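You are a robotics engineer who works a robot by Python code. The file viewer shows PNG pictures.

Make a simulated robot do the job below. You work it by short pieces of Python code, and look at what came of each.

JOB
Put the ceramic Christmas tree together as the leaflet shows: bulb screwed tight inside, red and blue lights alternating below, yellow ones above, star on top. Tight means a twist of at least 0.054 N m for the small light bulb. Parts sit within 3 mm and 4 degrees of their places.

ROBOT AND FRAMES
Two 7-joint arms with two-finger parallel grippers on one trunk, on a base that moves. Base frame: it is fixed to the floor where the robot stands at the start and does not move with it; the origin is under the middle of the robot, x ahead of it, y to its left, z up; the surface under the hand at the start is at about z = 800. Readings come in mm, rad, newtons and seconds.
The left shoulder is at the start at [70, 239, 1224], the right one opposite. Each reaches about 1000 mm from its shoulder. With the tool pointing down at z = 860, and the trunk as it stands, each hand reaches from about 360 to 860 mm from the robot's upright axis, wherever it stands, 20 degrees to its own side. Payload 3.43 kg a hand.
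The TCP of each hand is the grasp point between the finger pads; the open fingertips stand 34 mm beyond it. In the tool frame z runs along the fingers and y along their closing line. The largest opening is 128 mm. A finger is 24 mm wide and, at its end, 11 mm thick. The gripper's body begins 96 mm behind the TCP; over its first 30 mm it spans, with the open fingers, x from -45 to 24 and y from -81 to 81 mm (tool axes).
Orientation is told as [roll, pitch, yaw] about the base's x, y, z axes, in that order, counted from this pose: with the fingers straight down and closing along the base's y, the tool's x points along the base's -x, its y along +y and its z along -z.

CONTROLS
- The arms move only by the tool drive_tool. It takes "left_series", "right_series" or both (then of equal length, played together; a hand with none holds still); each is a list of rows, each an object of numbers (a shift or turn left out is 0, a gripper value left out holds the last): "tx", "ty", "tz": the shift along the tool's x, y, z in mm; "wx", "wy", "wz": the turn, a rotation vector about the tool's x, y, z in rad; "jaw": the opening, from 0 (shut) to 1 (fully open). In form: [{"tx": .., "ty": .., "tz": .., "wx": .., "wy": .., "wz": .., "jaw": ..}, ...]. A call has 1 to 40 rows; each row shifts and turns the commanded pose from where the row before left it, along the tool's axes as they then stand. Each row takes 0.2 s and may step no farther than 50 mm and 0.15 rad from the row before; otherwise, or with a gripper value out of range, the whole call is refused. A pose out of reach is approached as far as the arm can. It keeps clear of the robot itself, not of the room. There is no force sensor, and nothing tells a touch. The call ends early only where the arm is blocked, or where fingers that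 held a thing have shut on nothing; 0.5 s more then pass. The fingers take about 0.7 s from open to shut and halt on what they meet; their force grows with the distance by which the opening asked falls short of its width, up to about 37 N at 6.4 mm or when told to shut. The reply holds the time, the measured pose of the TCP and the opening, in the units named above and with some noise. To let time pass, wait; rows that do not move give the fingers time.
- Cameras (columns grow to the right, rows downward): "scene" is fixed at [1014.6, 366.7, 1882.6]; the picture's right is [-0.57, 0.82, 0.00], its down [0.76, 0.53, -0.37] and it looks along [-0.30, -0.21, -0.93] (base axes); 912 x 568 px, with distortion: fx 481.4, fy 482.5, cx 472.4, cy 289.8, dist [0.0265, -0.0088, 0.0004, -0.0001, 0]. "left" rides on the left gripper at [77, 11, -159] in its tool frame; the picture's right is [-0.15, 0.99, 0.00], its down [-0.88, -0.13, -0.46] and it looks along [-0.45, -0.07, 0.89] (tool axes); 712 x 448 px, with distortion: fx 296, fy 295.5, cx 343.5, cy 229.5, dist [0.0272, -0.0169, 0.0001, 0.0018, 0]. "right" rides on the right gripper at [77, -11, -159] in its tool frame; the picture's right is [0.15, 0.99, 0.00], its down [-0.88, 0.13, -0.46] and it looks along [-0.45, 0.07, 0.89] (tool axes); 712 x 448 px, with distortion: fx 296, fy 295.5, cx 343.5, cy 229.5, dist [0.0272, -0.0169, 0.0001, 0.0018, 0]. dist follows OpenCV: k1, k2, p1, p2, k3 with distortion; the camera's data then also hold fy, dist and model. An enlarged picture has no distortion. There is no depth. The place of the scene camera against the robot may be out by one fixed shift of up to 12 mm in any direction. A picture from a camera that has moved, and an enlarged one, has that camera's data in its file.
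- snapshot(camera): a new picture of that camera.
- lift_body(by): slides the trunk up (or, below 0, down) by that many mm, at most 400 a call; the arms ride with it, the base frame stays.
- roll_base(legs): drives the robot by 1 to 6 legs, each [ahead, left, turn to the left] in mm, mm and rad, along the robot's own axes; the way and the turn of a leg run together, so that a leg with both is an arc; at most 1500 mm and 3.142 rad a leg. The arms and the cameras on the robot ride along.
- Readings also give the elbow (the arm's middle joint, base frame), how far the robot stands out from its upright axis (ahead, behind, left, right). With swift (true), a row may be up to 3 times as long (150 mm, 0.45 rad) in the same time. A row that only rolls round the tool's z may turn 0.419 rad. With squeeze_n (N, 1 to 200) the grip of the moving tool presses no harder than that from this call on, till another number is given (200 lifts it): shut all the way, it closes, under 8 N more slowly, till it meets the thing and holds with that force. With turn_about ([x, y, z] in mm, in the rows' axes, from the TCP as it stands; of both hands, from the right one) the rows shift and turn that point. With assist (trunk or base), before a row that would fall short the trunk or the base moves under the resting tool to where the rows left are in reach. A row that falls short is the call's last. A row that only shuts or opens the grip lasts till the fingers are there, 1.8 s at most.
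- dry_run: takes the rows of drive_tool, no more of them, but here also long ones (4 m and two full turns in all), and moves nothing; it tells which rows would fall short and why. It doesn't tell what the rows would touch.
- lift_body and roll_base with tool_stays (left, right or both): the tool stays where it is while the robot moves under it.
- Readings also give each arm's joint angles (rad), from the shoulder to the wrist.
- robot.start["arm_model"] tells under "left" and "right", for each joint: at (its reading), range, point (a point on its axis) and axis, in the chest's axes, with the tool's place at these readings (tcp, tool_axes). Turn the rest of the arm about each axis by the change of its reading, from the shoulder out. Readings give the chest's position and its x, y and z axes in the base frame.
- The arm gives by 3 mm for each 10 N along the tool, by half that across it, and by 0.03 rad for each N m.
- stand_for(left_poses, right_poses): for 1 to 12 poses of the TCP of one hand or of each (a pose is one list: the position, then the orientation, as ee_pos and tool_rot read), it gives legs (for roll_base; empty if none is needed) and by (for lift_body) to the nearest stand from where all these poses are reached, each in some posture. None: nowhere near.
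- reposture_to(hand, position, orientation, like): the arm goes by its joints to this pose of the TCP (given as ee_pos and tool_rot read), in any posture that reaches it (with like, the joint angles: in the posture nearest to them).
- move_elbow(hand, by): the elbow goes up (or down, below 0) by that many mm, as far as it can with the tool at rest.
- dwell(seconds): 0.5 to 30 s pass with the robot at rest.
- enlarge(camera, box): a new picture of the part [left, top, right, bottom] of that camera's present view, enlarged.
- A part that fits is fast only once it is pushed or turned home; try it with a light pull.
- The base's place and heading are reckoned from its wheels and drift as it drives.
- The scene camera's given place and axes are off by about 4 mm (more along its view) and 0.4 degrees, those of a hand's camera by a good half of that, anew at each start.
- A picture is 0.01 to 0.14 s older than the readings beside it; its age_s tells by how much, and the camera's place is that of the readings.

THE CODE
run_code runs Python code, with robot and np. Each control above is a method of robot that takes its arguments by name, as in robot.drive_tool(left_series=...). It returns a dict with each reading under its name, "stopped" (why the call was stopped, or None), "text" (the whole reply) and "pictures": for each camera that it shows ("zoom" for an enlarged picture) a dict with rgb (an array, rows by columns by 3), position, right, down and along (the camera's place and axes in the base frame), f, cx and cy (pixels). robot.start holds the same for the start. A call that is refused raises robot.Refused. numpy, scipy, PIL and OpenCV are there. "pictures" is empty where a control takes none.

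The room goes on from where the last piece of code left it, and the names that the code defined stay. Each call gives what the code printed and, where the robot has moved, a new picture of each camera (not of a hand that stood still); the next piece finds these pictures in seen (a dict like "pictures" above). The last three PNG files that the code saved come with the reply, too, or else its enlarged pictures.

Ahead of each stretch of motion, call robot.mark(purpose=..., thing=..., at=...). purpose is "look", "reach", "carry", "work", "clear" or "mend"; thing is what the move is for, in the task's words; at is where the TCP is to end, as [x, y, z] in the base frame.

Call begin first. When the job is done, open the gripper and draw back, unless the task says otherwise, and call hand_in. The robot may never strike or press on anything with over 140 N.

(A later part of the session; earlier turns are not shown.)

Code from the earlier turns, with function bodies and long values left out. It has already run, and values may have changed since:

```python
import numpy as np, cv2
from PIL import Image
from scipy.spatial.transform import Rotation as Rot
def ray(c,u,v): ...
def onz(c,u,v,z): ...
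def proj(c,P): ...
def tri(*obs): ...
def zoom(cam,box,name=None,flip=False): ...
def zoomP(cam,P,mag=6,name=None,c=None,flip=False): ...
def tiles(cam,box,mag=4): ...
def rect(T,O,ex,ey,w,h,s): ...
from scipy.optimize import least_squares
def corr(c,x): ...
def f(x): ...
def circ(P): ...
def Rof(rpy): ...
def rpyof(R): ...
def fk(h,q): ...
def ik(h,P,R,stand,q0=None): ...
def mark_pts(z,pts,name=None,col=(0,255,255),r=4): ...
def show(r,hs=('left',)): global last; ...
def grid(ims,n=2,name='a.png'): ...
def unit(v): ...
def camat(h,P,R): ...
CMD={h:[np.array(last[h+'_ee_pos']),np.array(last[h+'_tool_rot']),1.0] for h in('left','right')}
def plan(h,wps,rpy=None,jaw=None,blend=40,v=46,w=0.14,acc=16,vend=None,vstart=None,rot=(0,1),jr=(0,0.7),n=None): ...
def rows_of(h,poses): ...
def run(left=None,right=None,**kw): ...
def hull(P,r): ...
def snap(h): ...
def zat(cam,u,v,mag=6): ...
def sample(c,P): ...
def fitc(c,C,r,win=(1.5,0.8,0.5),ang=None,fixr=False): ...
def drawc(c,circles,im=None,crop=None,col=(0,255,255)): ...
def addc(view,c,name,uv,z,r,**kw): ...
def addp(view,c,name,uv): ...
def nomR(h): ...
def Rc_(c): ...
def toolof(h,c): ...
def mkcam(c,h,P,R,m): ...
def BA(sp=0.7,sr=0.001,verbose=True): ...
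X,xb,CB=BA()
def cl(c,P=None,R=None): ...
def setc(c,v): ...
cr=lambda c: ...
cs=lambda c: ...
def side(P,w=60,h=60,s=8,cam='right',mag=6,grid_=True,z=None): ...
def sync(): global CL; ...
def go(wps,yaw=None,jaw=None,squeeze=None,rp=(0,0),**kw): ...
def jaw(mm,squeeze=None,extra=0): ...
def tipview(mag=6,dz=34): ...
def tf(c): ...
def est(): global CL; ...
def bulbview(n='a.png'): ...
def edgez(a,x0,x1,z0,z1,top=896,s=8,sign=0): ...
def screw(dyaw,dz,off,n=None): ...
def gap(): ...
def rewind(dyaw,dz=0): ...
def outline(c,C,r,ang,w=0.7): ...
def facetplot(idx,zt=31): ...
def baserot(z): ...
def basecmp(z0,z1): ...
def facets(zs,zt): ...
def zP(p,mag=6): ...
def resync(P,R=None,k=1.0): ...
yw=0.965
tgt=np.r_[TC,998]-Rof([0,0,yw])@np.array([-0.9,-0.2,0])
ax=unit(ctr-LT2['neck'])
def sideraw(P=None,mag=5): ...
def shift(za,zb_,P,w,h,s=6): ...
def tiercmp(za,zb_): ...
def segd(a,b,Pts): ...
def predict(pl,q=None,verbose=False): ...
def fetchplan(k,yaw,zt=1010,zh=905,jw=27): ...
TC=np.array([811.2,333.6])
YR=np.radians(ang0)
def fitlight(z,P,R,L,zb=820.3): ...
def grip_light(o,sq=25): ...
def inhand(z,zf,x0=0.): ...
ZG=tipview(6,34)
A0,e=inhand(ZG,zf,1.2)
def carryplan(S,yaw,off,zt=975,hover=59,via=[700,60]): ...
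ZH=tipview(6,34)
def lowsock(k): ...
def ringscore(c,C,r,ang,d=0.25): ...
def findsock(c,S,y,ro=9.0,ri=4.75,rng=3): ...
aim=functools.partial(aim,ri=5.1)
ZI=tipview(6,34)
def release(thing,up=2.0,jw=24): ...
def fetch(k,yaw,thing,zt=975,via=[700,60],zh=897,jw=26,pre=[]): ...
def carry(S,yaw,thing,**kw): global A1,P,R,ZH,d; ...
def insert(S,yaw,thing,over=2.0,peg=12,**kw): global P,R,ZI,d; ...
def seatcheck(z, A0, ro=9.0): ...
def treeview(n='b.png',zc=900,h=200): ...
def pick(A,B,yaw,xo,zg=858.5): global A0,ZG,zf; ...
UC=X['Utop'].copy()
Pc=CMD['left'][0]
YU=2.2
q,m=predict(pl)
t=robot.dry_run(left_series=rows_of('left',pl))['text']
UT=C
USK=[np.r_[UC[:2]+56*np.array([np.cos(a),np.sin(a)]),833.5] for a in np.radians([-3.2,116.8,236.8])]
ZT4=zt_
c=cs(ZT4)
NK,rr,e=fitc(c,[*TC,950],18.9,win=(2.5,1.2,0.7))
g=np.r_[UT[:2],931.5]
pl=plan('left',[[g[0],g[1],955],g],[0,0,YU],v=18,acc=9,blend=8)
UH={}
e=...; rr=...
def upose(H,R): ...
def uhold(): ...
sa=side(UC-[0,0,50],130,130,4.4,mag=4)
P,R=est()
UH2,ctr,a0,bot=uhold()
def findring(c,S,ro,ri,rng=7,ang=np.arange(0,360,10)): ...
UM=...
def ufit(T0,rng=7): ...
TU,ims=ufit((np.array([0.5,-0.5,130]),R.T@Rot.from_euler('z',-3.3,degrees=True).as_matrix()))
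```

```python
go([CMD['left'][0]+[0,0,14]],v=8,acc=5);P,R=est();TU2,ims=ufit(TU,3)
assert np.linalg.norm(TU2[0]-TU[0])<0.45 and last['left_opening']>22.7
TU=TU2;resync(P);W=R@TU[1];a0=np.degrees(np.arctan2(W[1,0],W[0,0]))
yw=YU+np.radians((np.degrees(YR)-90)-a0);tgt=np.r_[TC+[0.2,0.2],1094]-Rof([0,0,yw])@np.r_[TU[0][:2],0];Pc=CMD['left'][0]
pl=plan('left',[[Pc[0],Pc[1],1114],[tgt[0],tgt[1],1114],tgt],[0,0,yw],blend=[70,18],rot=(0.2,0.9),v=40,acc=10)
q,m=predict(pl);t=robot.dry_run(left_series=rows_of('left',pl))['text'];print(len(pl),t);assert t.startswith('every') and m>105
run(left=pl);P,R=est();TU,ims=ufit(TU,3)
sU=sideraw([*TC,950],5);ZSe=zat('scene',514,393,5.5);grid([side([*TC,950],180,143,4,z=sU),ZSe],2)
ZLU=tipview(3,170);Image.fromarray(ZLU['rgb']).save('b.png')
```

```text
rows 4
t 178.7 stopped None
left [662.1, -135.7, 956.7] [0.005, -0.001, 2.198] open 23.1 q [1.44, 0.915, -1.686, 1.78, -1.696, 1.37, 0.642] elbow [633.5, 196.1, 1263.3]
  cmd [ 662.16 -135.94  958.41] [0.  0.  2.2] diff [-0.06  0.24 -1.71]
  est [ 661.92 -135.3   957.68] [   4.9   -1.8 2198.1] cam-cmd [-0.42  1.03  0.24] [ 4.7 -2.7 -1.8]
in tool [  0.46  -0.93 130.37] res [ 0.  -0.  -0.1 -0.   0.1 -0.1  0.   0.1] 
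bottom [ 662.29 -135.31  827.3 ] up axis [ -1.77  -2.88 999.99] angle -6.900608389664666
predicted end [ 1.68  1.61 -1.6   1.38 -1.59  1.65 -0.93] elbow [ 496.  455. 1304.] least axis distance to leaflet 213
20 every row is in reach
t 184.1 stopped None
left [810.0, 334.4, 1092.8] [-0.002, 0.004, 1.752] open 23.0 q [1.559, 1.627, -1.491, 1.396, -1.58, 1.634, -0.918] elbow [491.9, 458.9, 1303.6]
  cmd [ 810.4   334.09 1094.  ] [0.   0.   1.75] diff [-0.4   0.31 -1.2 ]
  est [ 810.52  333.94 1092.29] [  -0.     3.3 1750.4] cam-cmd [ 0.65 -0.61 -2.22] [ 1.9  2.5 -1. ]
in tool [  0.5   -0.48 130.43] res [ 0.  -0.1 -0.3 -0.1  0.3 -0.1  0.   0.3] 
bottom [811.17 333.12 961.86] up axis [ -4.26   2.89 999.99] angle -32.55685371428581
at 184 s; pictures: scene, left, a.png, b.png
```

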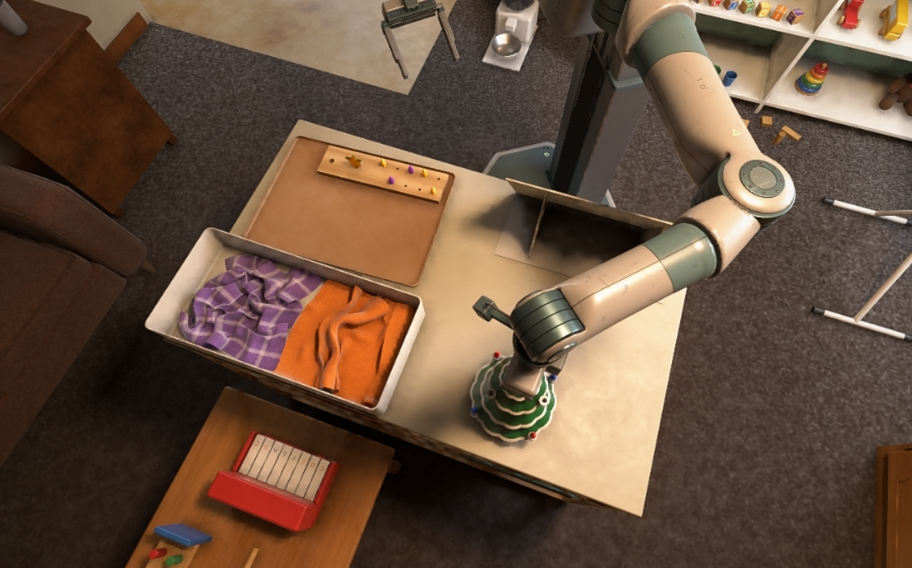

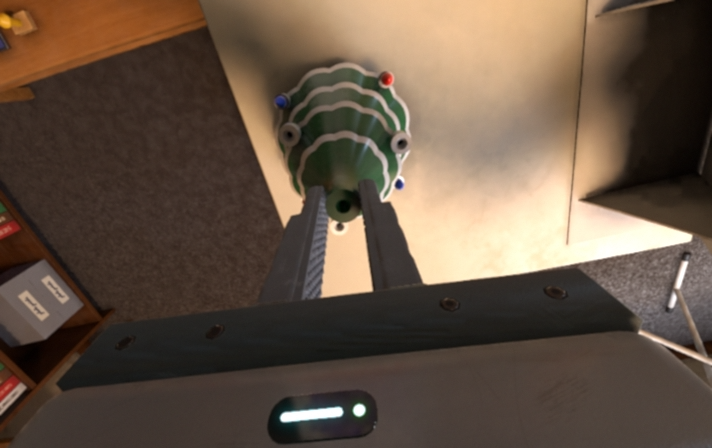

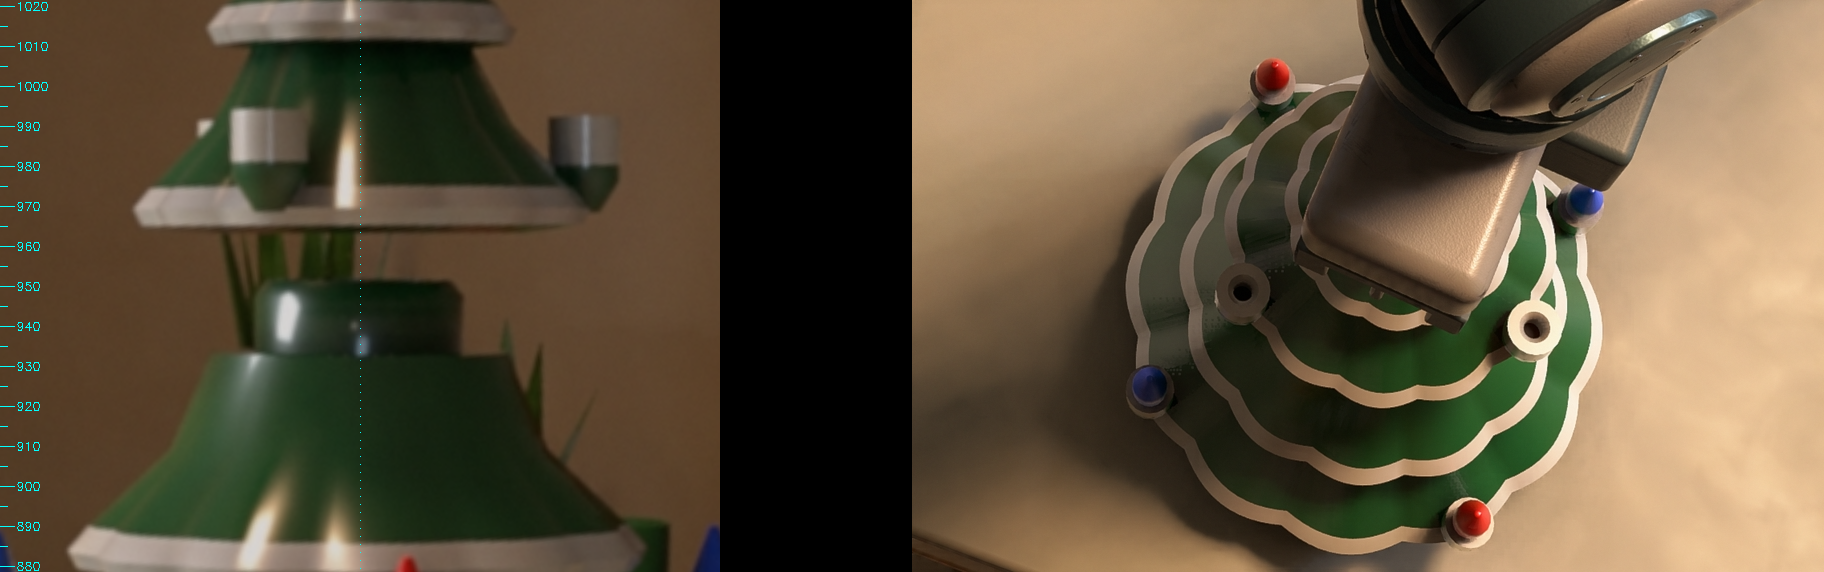

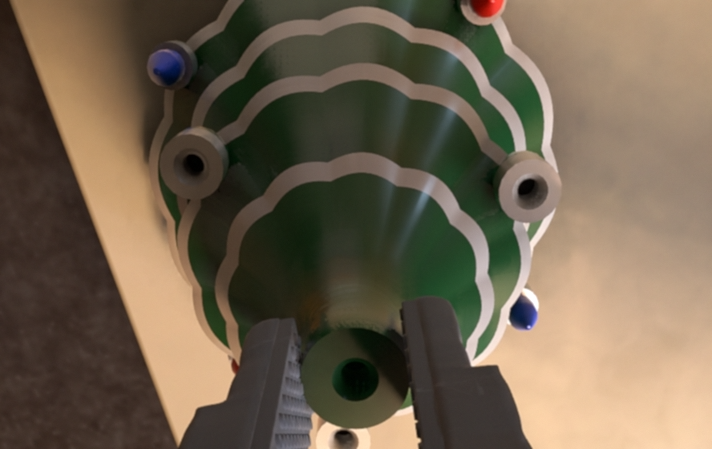

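```python
c=cs(ZSe);dd=[]
for n in('s0','s1'):
    p=P+R@(TU[0]+TU[1]@UM[n]);C,rr,e=findring(c,p,9,5.1,3);print(n,C-p,rr,e);dd.append(C-p)
bs=P+R@TU[0]+np.mean(dd,0);d1=NK[:2]-bs[:2];dh=[]
for k in(2,3):
    p=lowsock(k);z=zP(p);C,rr,e=fitc(cl(z,P,R),p,9,win=(1.5,0.8,0.5),fixr=True);dh.append(C-p);print(C-p,e)
d2=TC+np.mean(dh,0)[:2]-(P+R@TU[0])[:2];print('scene says',d1,'hand says',d2)
d=(d1+d2)/2;assert np.linalg.norm(d1-d2)<1.5
resync(P);Pc=CMD['left'][0].copy()
go([Pc+[d[0],d[1],-7],Pc+[d[0],d[1],-30.3-3]],v=5,acc=3,blend=3);P,R=est()
sV=sideraw([*TC,950],5);TU3,ims=ufit(TU,3);grid([side([*TC,950],180,143,4,z=sU),side([*TC,950],180,143,4,z=sV)],2)
```

```text
s0 [-0.   -0.88  0.  ] 8.948912494075993 0.03713424952277634
s1 [-0.12 -1.13  0.  ] 9.015720531489368 0.023571018455470494
[0.4  0.88 0.  ] 0.03149866904974097
[0.6  1.03 0.  ] 0.04033922781060717
scene says [-0.21  1.17] hand says [0.53 1.44]
rows 9
t 186.2 stopped None
left [809.6, 335.0, 1062.3] [-0.002, 0.002, 1.752] open 23.0 q [1.506, 1.63, -1.529, 1.396, -1.56, 1.546, -0.923] elbow [490.0, 459.4, 1300.6]
  cmd [ 810.68  335.24 1058.99] [0.   0.   1.75] diff [-1.08 -0.24  3.31]
  est [ 810.18  335.56 1063.23] [  -0.1    2.5 1750.6] cam-cmd [0.08 0.87 5.16] [ 1.7  3.  -0.5]
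in tool [  0.34  -0.49 130.56] res [ 0. -0. -0.  0.  0. -0.  0.  0.] 
bottom [810.8  334.99 932.66] up axis [ -4.39   0.84 999.99] angle -32.56246885488331
at 186 s; pictures: scene, left, a.png
```

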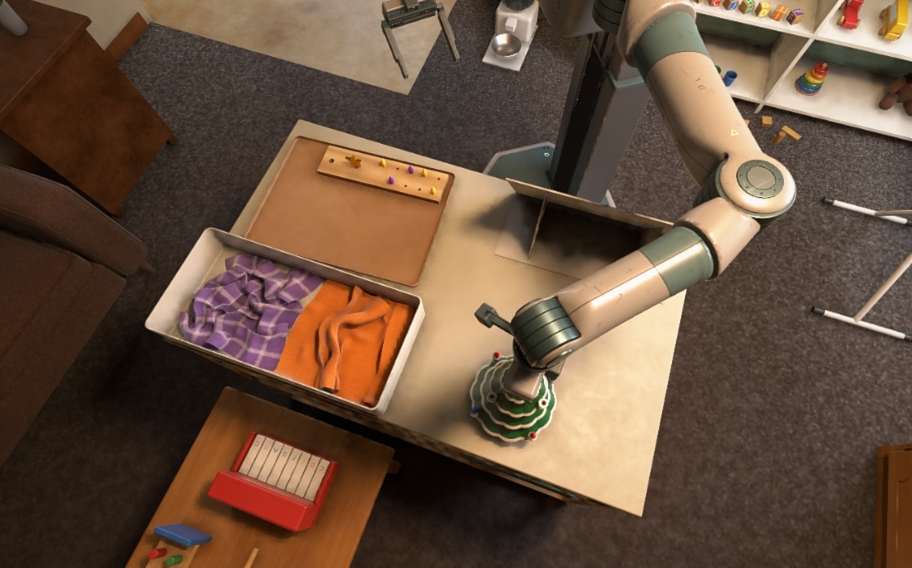

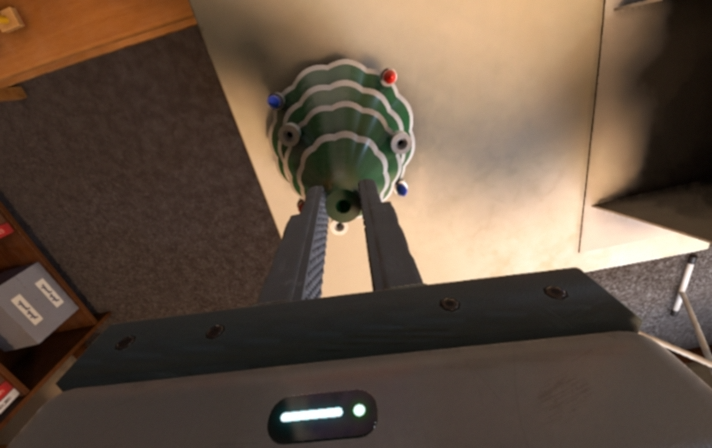

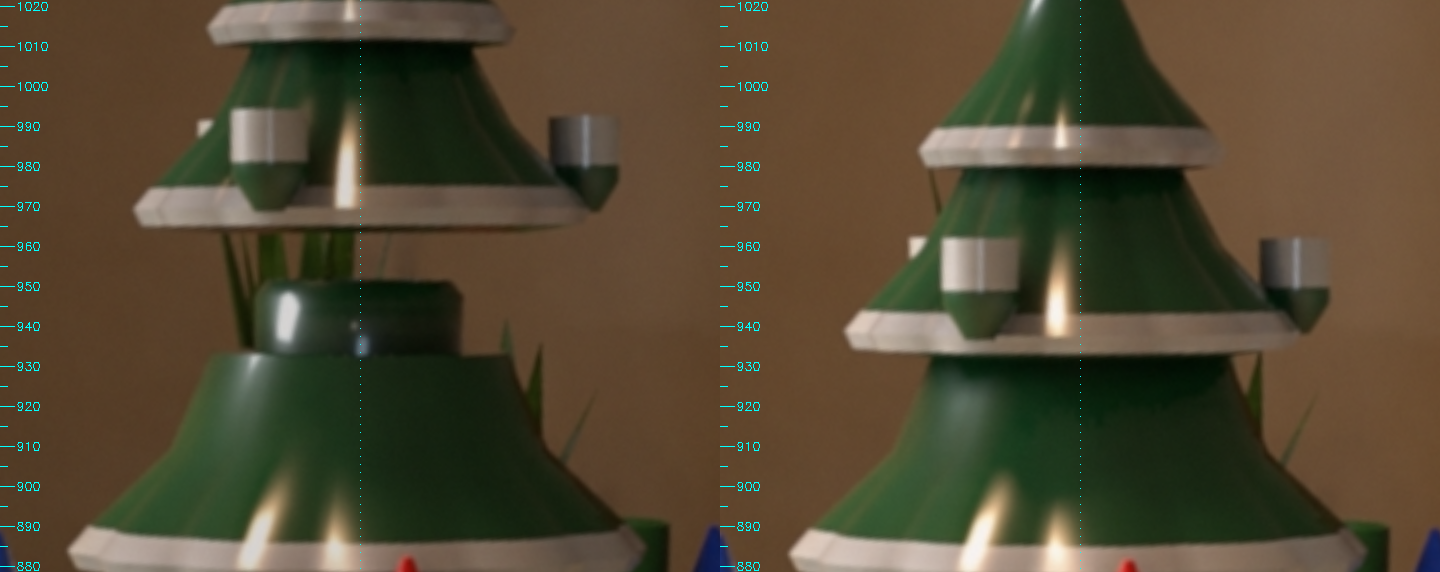

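```python
print('upper',shift(sU,sV,[*TC,975],120,30)) if 0 else None
def relcheck():
    global TU3
    TU3,_=ufit(TU,3);dh=[]
    for k in(2,3):
        p=lowsock(k);z=zP(p);C,rr,e=fitc(cl(z,P,R),p,9,win=(1.5,0.8,0.5),fixr=True);dh.append(C-p);print(C-p,e)
    print('hand: upper - lower',(P+R@TU3[0])[:2]-TC-np.mean(dh,0)[:2])
    z=zat('scene',514,393,5.5);c=cs(z);dd=[]
    for n in('s0','s1'):
        p=P+R@(TU3[0]+TU3[1]@UM[n]);p[2]=961;C,rr,e=findring(c,p,9,5.1,3);dd.append(C-p)
    dl=[fitc(c,lowsock(k),9,win=(1.5,0.8,0.5),fixr=True)[0]-fitc(cs(ZT4),lowsock(k),9,win=(1.5,0.8,0.5),fixr=True)[0] for k in(0,2,3)]
    print('scene: upper - neck',(P+R@TU3[0])[:2]+np.mean(dd,0)[:2]-NK[:2],'lower moved',np.mean(dl,0))
relcheck()
def edges(z,zz,w=170):
    im=side([*TC,zz],w,2,8,grid_=False,z=z).astype(float).mean(0);gr=(im[:,1]-im[:,0])/(im.sum(1)+10);i=np.where(gr>-0.02)[0];return (i[0]/8-w/2,i[-1]/8-w/2,(i[0]+i[-1])/16-w/2)
sV=sideraw([*TC,950],5)
print('hover',[edges(sU,zz) for zz in(1035,1005)],'\nnow',[edges(sV,zz) for zz in(1020,1005,975)])
grid([side([*TC,960],160,160,5,z=sU),side([*TC,960],160,160,5,z=sV)],2)
```

```text
in tool [  0.34  -0.49 130.56] res [ 0. -0. -0.  0.  0. -0.  0.  0.] 
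bottom [810.8  334.99 932.67] up axis [ -4.39   0.8  999.99] angle -32.56250798913345
[1.33 0.49 0.  ] 0.028462022978881302
[-0.51 -0.07  0.  ] 0.09052349569073323
hand: upper - lower [-0.81  1.19]
scene: upper - neck [-1.41  0.94] lower moved [0.52 0.31 0.  ]
hover [(np.float64(-20.875), np.float64(20.0), np.float64(-0.4375)), (np.float64(-29.125), np.float64(28.125), np.float64(-0.5))] 
now [(np.float64(-14.875), np.float64(10.375), np.float64(-2.25)), (np.float64(-22.625), np.float64(17.25), np.float64(-2.6875)), (np.float64(-31.0), np.float64(25.875), np.float64(-2.5625))]
at 186 s; pictures: a.png
```

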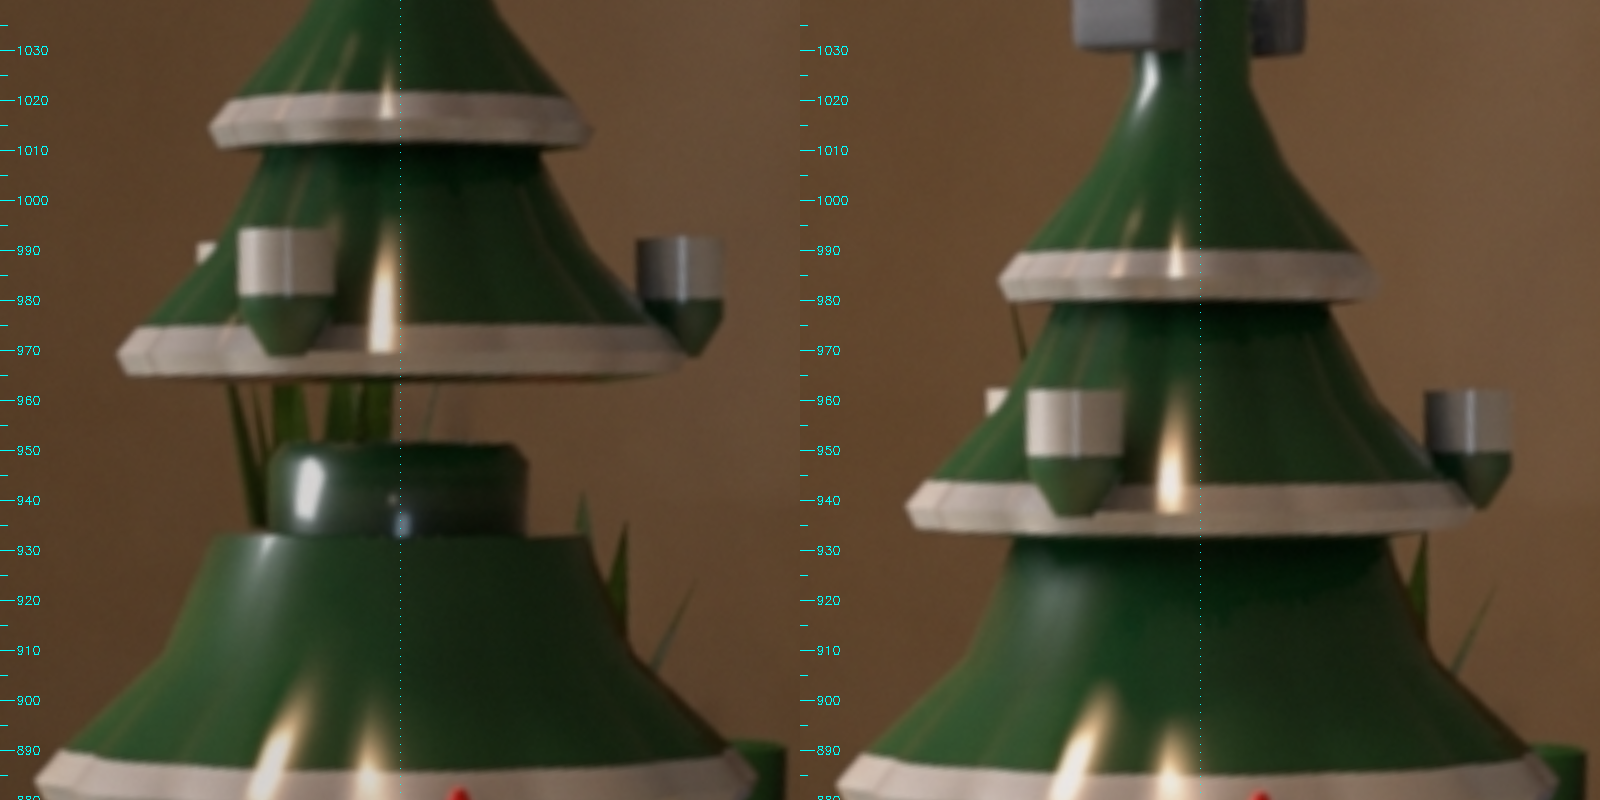

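```python
robot.mark(purpose='work',thing='upper tier of the tree',at=[811,334,1062])
Pc,r,_=CMD['left'];dv=np.array([1.6,-1.2,0])
run(left=[(Pc+[0,0,3],r,None),(Pc+[0,0,5.5]+0.3*dv,r,None),(Pc+[0,0,6]+dv,r,None),(Pc+[0,0,4.5]+dv,r,None),(Pc+[0,0,2.5]+dv,r,None),(Pc+[0,0,1]+dv,r,None)]);P,R=est()
relcheck();sV=sideraw([*TC,950],5);print('now',[edges(sV,zz) for zz in(1020,1005,975)])
grid([side([*TC,960],160,160,5,z=sV)],1)
```

```text
t 187.7 stopped None
left [811.2, 335.0, 1060.7] [-0.002, 0.002, 1.752] open 23.0 q [1.503, 1.625, -1.524, 1.389, -1.56, 1.548, -0.923] elbow [491.6, 458.9, 1302.5]
  cmd [ 812.28  334.04 1059.99] [0.   0.   1.75] diff [-1.08  0.96  0.71]
  est [ 811.55  334.67 1061.78] [  -0.3    2.4 1751.4] cam-cmd [-0.38  0.29  2.87] [1.4 2.9 0.9]
in tool [  0.29  -0.48 130.56] res [ 0.  -0.  -0.1  0.   0.  -0.1  0.   0. ] 
bottom [812.17 334.16 931.22] up axis [ -4.34   0.22 999.99] angle -32.524841999693884
[1.11 0.6  0.  ] 0.036471394539470126
[-0.94 -0.06  0.  ] 0.08744205875983013
hand: upper - lower [0.89 0.29]
scene: upper - neck [ 0.52 -0.01] lower moved [0.51 0.27 0.  ]
now [(np.float64(-12.625), np.float64(12.75), np.float64(0.0625)), (np.float64(-20.5), np.float64(19.75), np.float64(-0.375)), (np.float64(-28.875), np.float64(28.125), np.float64(-0.375))]
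at 188 s; pictures: scene, a.png
```

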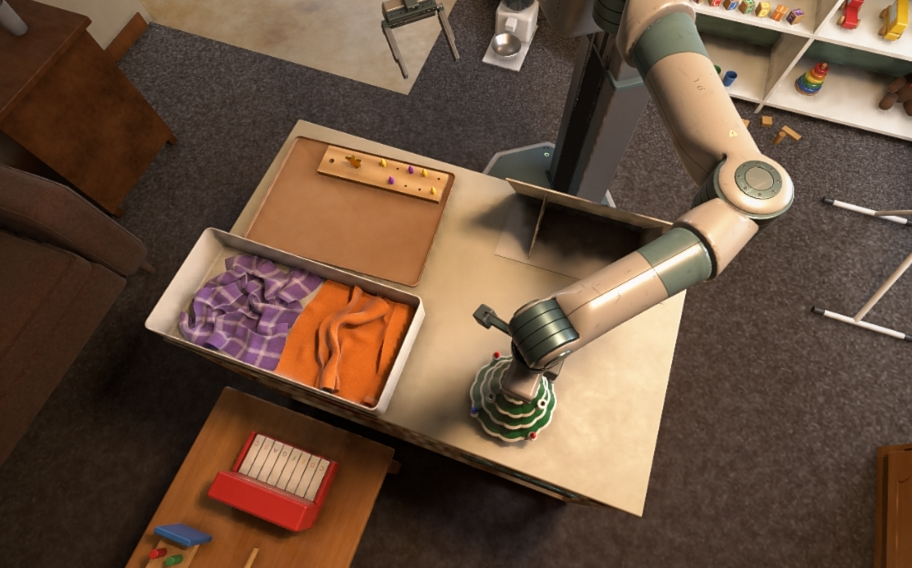

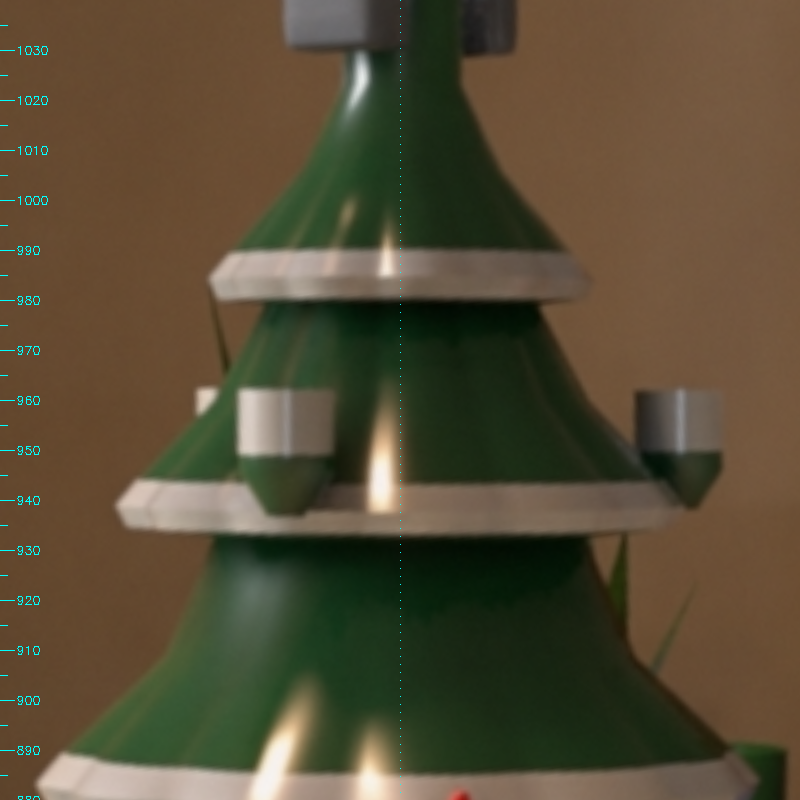

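```python
UCT=np.array([811.7,333.9]);ZUS=961.0
def upsock(a): a=np.radians(a);return np.r_[UCT+56*np.array([np.cos(a),np.sin(a)]),ZUS]
release('upper tier of the tree',up=1.5,jw=40)
YY=np.radians(87.5);Pc=CMD['left'][0];L=X['Y3']
pl=plan('left',[[Pc[0],Pc[1],1110],[700,60,1030],[L[0],L[1],965],[L[0],L[1],897]],[0,0,YY],jaw=25,blend=[22,150,55],rot=(0.15,0.9),jr=(0.2,0.8),vstart=(10,14))
q,m=predict(pl);t=robot.dry_run(left_series=rows_of('left',pl))['text'];print(len(pl),t);assert t.startswith('every') and m>105
robot.mark(purpose='reach',thing='yellow light',at=[L[0],L[1],858]);run(left=pl);P,R=est();resync(P)
z=zP(L-[0,0,15]);A,B,im=fitlight(z,P,R,L);print(L)
grid([z,im],2);ZT5=treeview(zc=930,h=280)
def upcheck(z,angs):
    c=cs(z);print('top',findring(c,np.r_[UCT,1042],12,5.1,3),'sockets',[fitc(c,upsock(a),9,win=(2,1,0.5),fixr=True)[0]-upsock(a) for a in angs])
upcheck(ZT5,(327.5,87.5,207.5))
```

```text
t 188.6 stopped None
left [812.7, 334.4, 1061.7] [-0.001, 0.002, 1.752] open 40.0 q [1.503, 1.623, -1.524, 1.389, -1.56, 1.548, -0.923] elbow [494.0, 459.5, 1303.0]
  cmd [ 812.28  334.04 1061.49] [0.   0.   1.75] diff [0.42 0.36 0.21]
  est [ 812.93  334.18 1061.86] [   0.1    2.7 1751.2] cam-cmd [ 0.88 -0.09  0.53] [1.2 3.4 0.6]
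predicted end [ 1.22  0.87 -1.67  2.19 -1.97  1.41  0.46] elbow [ 621.  186. 1199.] least axis distance to leaflet 135
18 every row is in reach
t 193.5 stopped None
left [487.6, -118.2, 897.5] [0.001, 0.004, 1.528] open 25.1 q [1.241, 0.867, -1.693, 2.208, -1.976, 1.4, 0.48] elbow [622.2, 186.2, 1198.1]
  cmd [ 488.54 -118.03  897.  ] [0.   0.   1.53] diff [-0.94 -0.17  0.5 ]
  est [ 487.71 -118.25  897.89] [   0.8    4.  1527.6] cam-cmd [-0.72 -0.27  1.28] [0.6 4.1 0.1]
  light foot [ 488.13 -117.62  820.6 ] 0.03 shoulder [ 488.12 -117.56  832.3 ] 0.059
[ 488.54 -118.03  847.53]
top (array([ 811.55,  333.19, 1042.  ]), np.float64(12.05744362416372), 0.014412962814041919) sockets [array([-0.31, -0.67,  0.  ]), array([-0.37, -0.82,  0.  ]), array([-0.29, -0.84,  0.  ])]
at 193 s; pictures: scene, left, a.png, b.png
```

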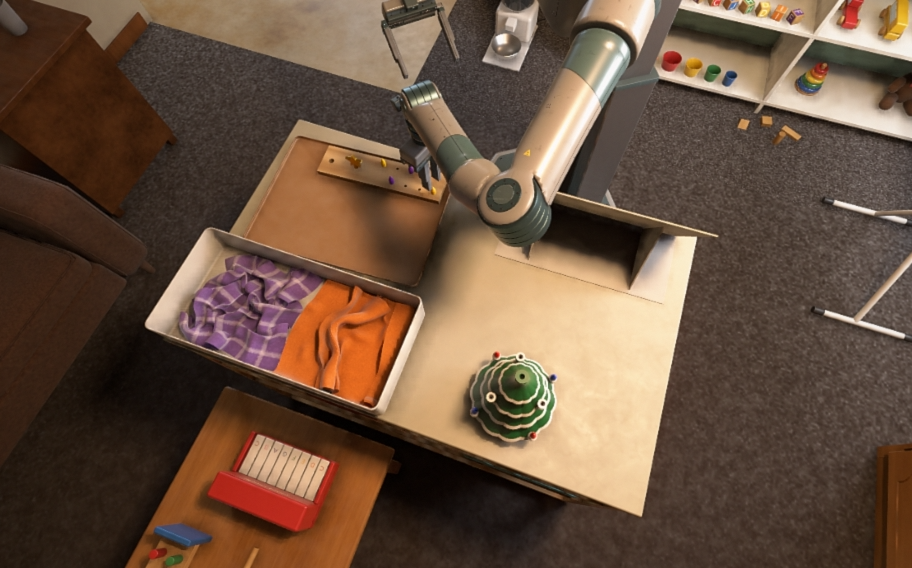

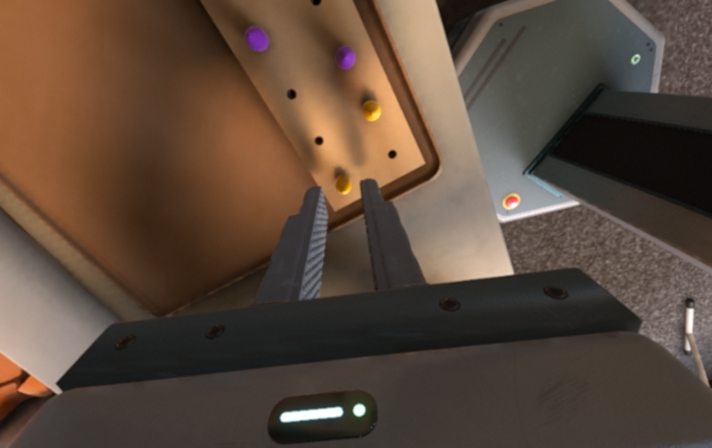

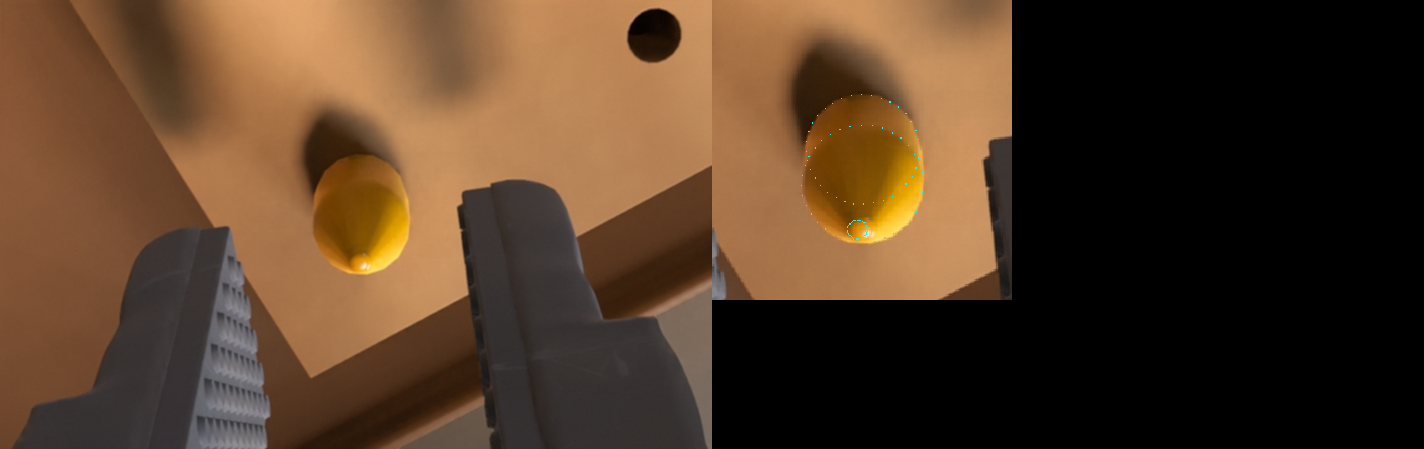

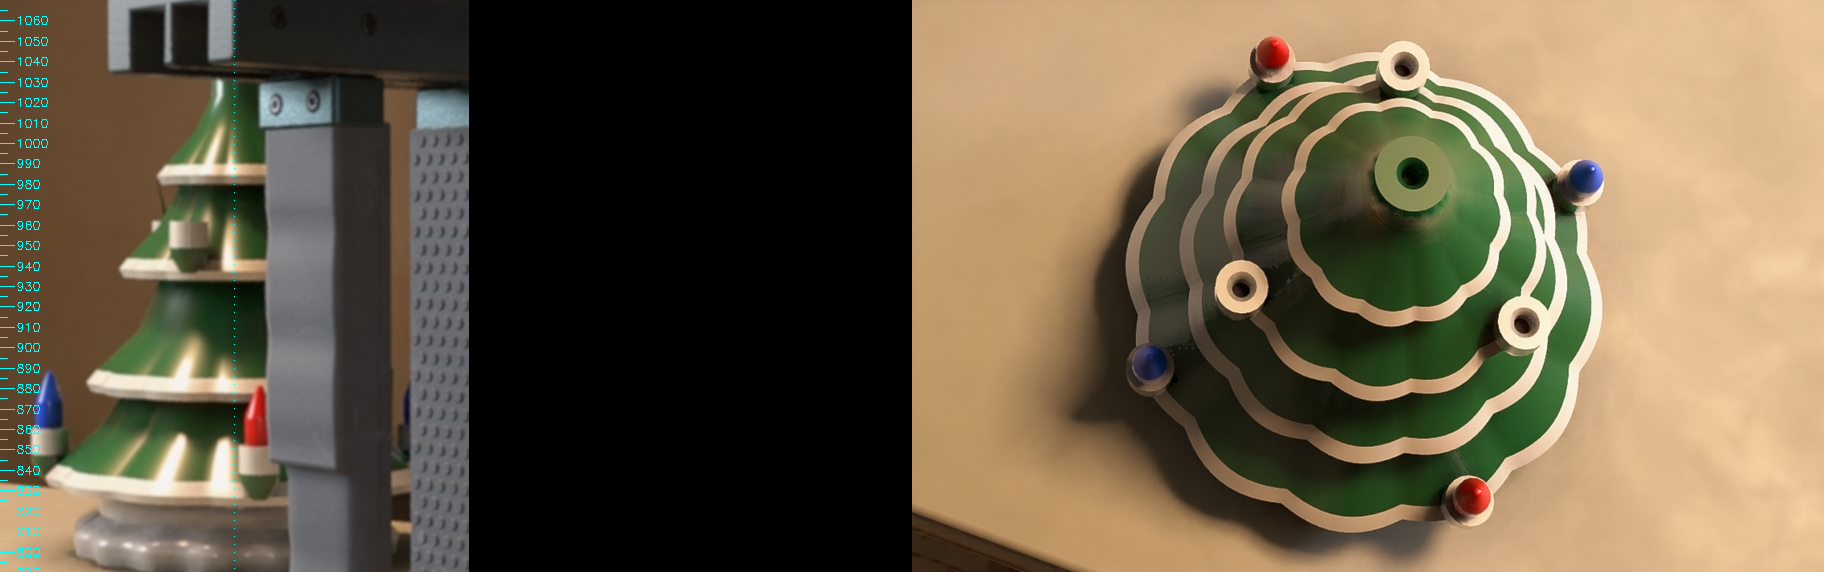

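```python
def carryplan(S,yaw,off,zt=1060,hover=61,via=[700,60],mid=[],bl=45):
    Pc=CMD['left'][0];tg=S+[0,0,hover]-Rof([0,0,yaw])@np.array([off[0],off[1],0])
    return plan('left',[[Pc[0],Pc[1],965],[via[0],via[1],965+(zt-965)*0.58]]+mid+[[tg[0],tg[1],zt],tg],[0,0,yaw],blend=[965-Pc[2]-45,130]+[40]*len(mid)+[min(bl,(zt-tg[2])*0.75)],rot=(0.08,0.85),vstart=(10,10),vend=(20,15))
P,R=pick(A,B,YY,2.5);sG=side(L-[0,0,12],56,56,8)
S=upsock(87.5);im=carry(S,YY,'yellow light',zt=1118,hover=63,mid=[[778,285,1118]])
grid([drawc(tf(ZG),[(A0,6.3)]),sG,im,side(S+[0,0,15],70,70,6.4)],2)
```

```text
t 196.2 stopped None
left [489.0, -116.0, 858.4] [0.003, 0.003, 1.528] open 11.7 q [1.171, 0.857, -1.716, 2.154, -2.046, 1.351, 0.459] elbow [619.0, 190.2, 1178.1]
  cmd [ 488.24 -115.09  858.5 ] [0.   0.   1.53] diff [ 0.76 -0.91 -0.1 ]
  est [ 489.15 -115.93  858.41] [   3.6    3.  1528.5] cam-cmd [ 1.07 -0.77 -0.07] [4.3 2.9 1.8]
in hand [ 2.75 -0.18 37.71] 0.026865762673040423
predicted end [ 1.47  1.64 -1.61  1.25 -1.52  1.44 -1.3 ] elbow [ 486.  464. 1302.] least axis distance to leaflet 118
22 every row is in reach
t 201.2 stopped None
left [813.6, 394.6, 1021.2] [0.0, 0.005, 1.528] open 11.7 q [1.351, 1.663, -1.504, 1.278, -1.504, 1.428, -1.299] elbow [482.4, 469.4, 1302.7]
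  cmd [ 814.08  392.6  1024.  ] [0.   0.   1.53] diff [-0.48  2.   -2.8 ]
  est [ 813.59  395.56 1022.36] [   0.7    4.2 1527.7] cam-cmd [-0.5   3.92 -0.47] [1.3 3.4 0.3]
in hand [ 2.68 -0.1  37.71] 0.04275391885781
  socket [815.3  390.23 961.  ] 0.025 mouth [815.29 390.14 961.  ] 0.015 tip [813.61 392.6  972.66] move [  1.68  -2.42 -11.66] tool [ 2.34 -1.79  0.01]
at 201 s; pictures: scene, left, a.png
```

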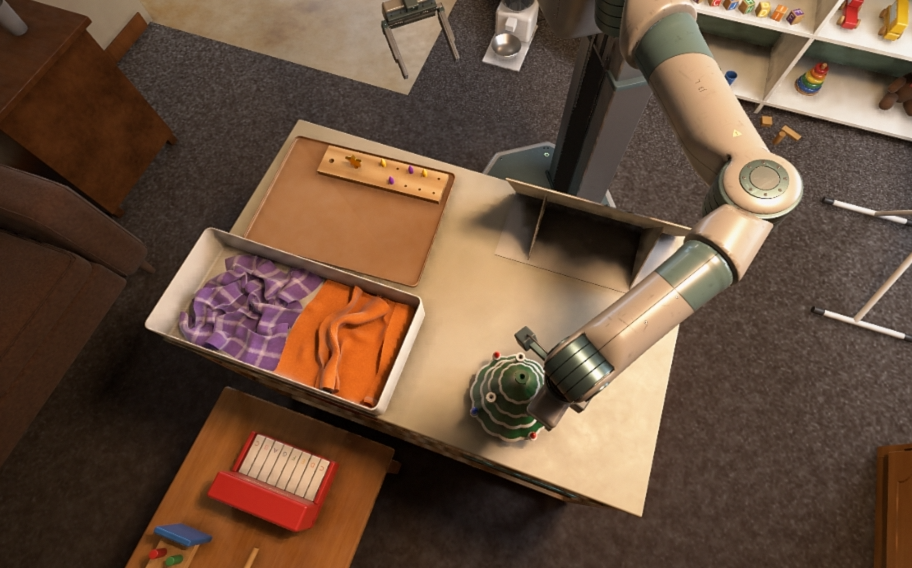

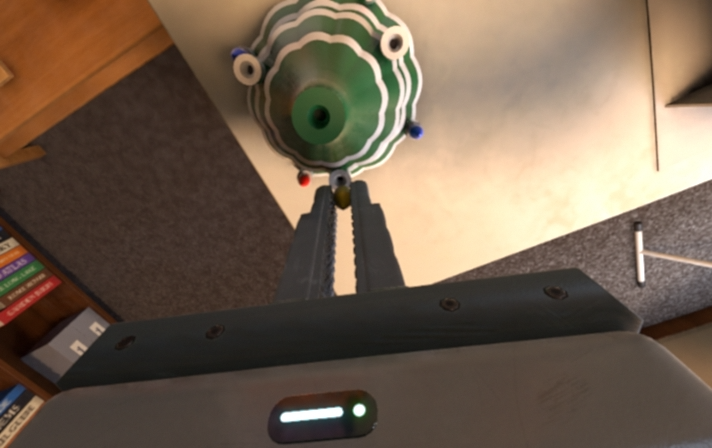

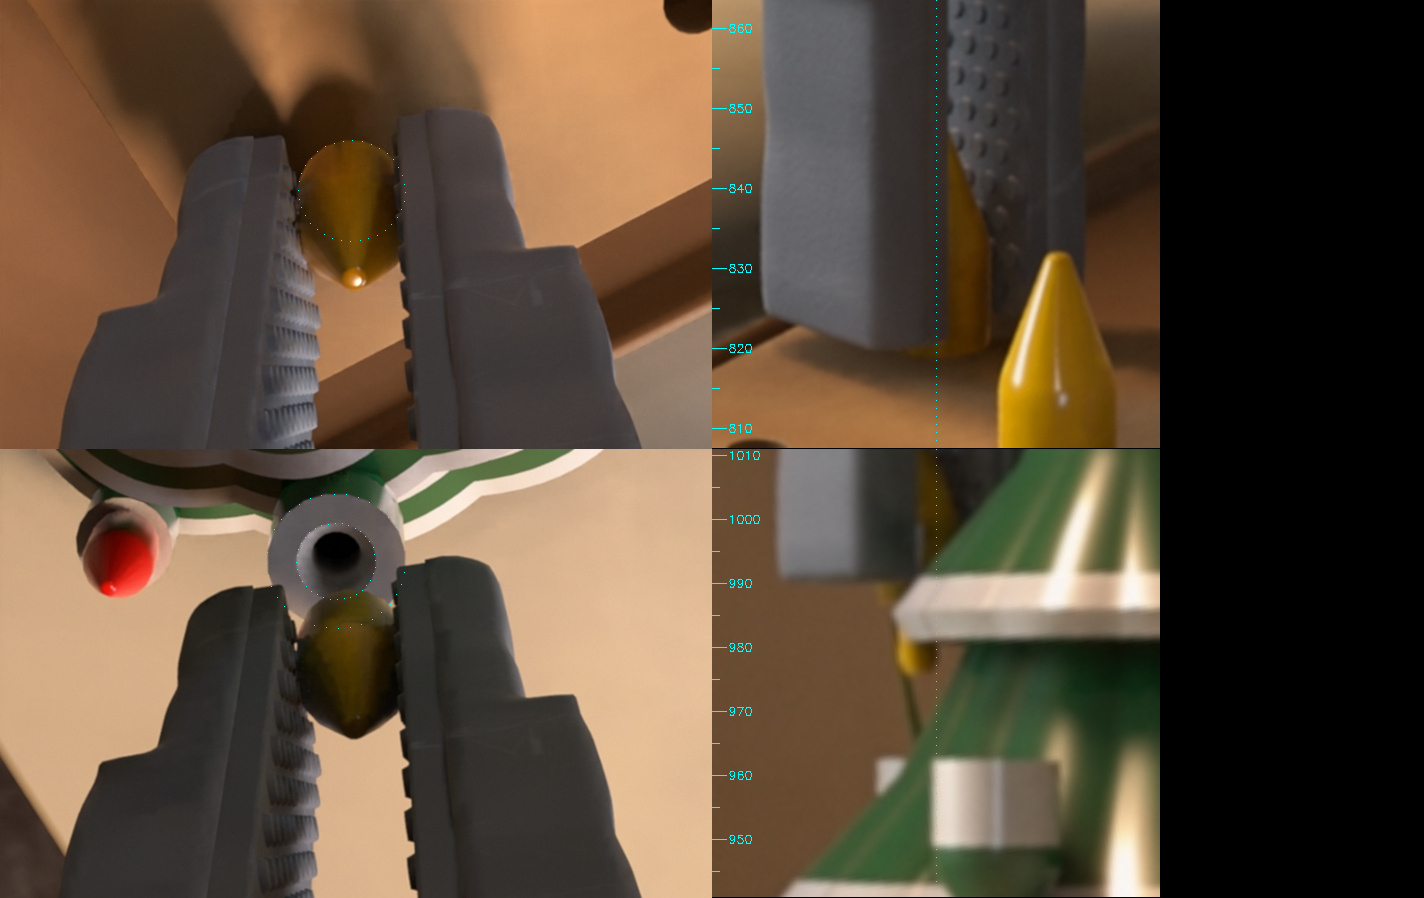

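```python
def zscale(a_list,own):
    N=[]
    for a in a_list:
        z=zP(upsock(a));C,rr,e=findring(cl(z,P,R),upsock(a),9,5.1,3);N.append(C);print(C-upsock(a),round(rr,2),round(e,3))
    cam=cl(CL,P,R)['position'];s=56*3**.5/np.linalg.norm(N[0]-N[1]);zz=cam[2]+(ZUS-cam[2])*s;print('z from spacing',zz);return zz
zz=zscale((327.5,207.5),87.5);assert abs(zz-961)<2
S[2]=zz;d,im=aim(S,A0,ZH,P,R);resync(P)
Pc=CMD['left'][0].copy();go([Pc+[d[0],d[1],d[2]+3.5]],yaw=YY,v=5,acc=4);P,R=est();resync(P)
S[2]=zscale((327.5,207.5),87.5);d,im=aim(S,A0,tipview(6,34),P,R);assert np.hypot(d[0],d[1])<1.5
ims=insert(S,YY,'yellow light',over=1.3);grid([im,seatcheck(ZI,A0),side([*TC,975],150,90,4.7)],2)
```

```text
[0.91 0.47 0.  ] 8.98 0.026
[1.13 0.59 0.  ] 8.97 0.017
z from spacing 960.5125438289359
  socket [815.34 390.36 960.51] 0.026 mouth [815.32 390.27 960.51] 0.016 tip [813.61 392.6  972.66] move [  1.72  -2.29 -12.15] tool [ 2.21 -1.82  0.01]
rows 4
t 203.3 stopped None
left [816.9, 392.5, 1013.9] [0.0, 0.005, 1.528] open 11.7 q [1.337, 1.651, -1.515, 1.267, -1.496, 1.403, -1.299] elbow [485.2, 468.2, 1300.4]
  cmd [ 815.31  393.27 1013.71] [0.   0.   1.53] diff [ 1.59 -0.77  0.19]
  est [ 817.    392.27 1013.91] [  -0.3    4.4 1527.8] cam-cmd [ 1.78 -1.24  0.2 ] [-0.7  3.9  0.4]
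[1.75 0.2  0.  ] 9.02 0.029
[1.56 0.35 0.  ] 9.01 0.019
z from spacing 961.4326618075562
  socket [815.93 390.11 961.43] 0.024 mouth [815.91 390.02 961.43] 0.014 tip [817.07 389.29 964.21] move [-1.15  0.77 -2.77] tool [-0.72  1.18 -0.  ]
t 204.7 stopped None
left [813.8, 392.0, 999.0] [0.0, 0.005, 1.528] open 11.7 q [1.312, 1.648, -1.538, 1.269, -1.482, 1.358, -1.297] elbow [487.5, 464.3, 1296.8]
  cmd [815.85 393.04 997.83] [0.   0.   1.53] diff [-2.05 -1.04  1.17]
  est [814.25 391.76 999.08] [  -0.9    3.6 1528.4] cam-cmd [-1.15 -1.52  1.32] [-1.9  2.1  1.6]
seat z expected 999.1309635162414 now 999.0778190180522
rim - foot in tool [-0.51 -0.34  0.3 ] 0.01963710027679788
at 205 s; pictures: scene, left, a.png
```

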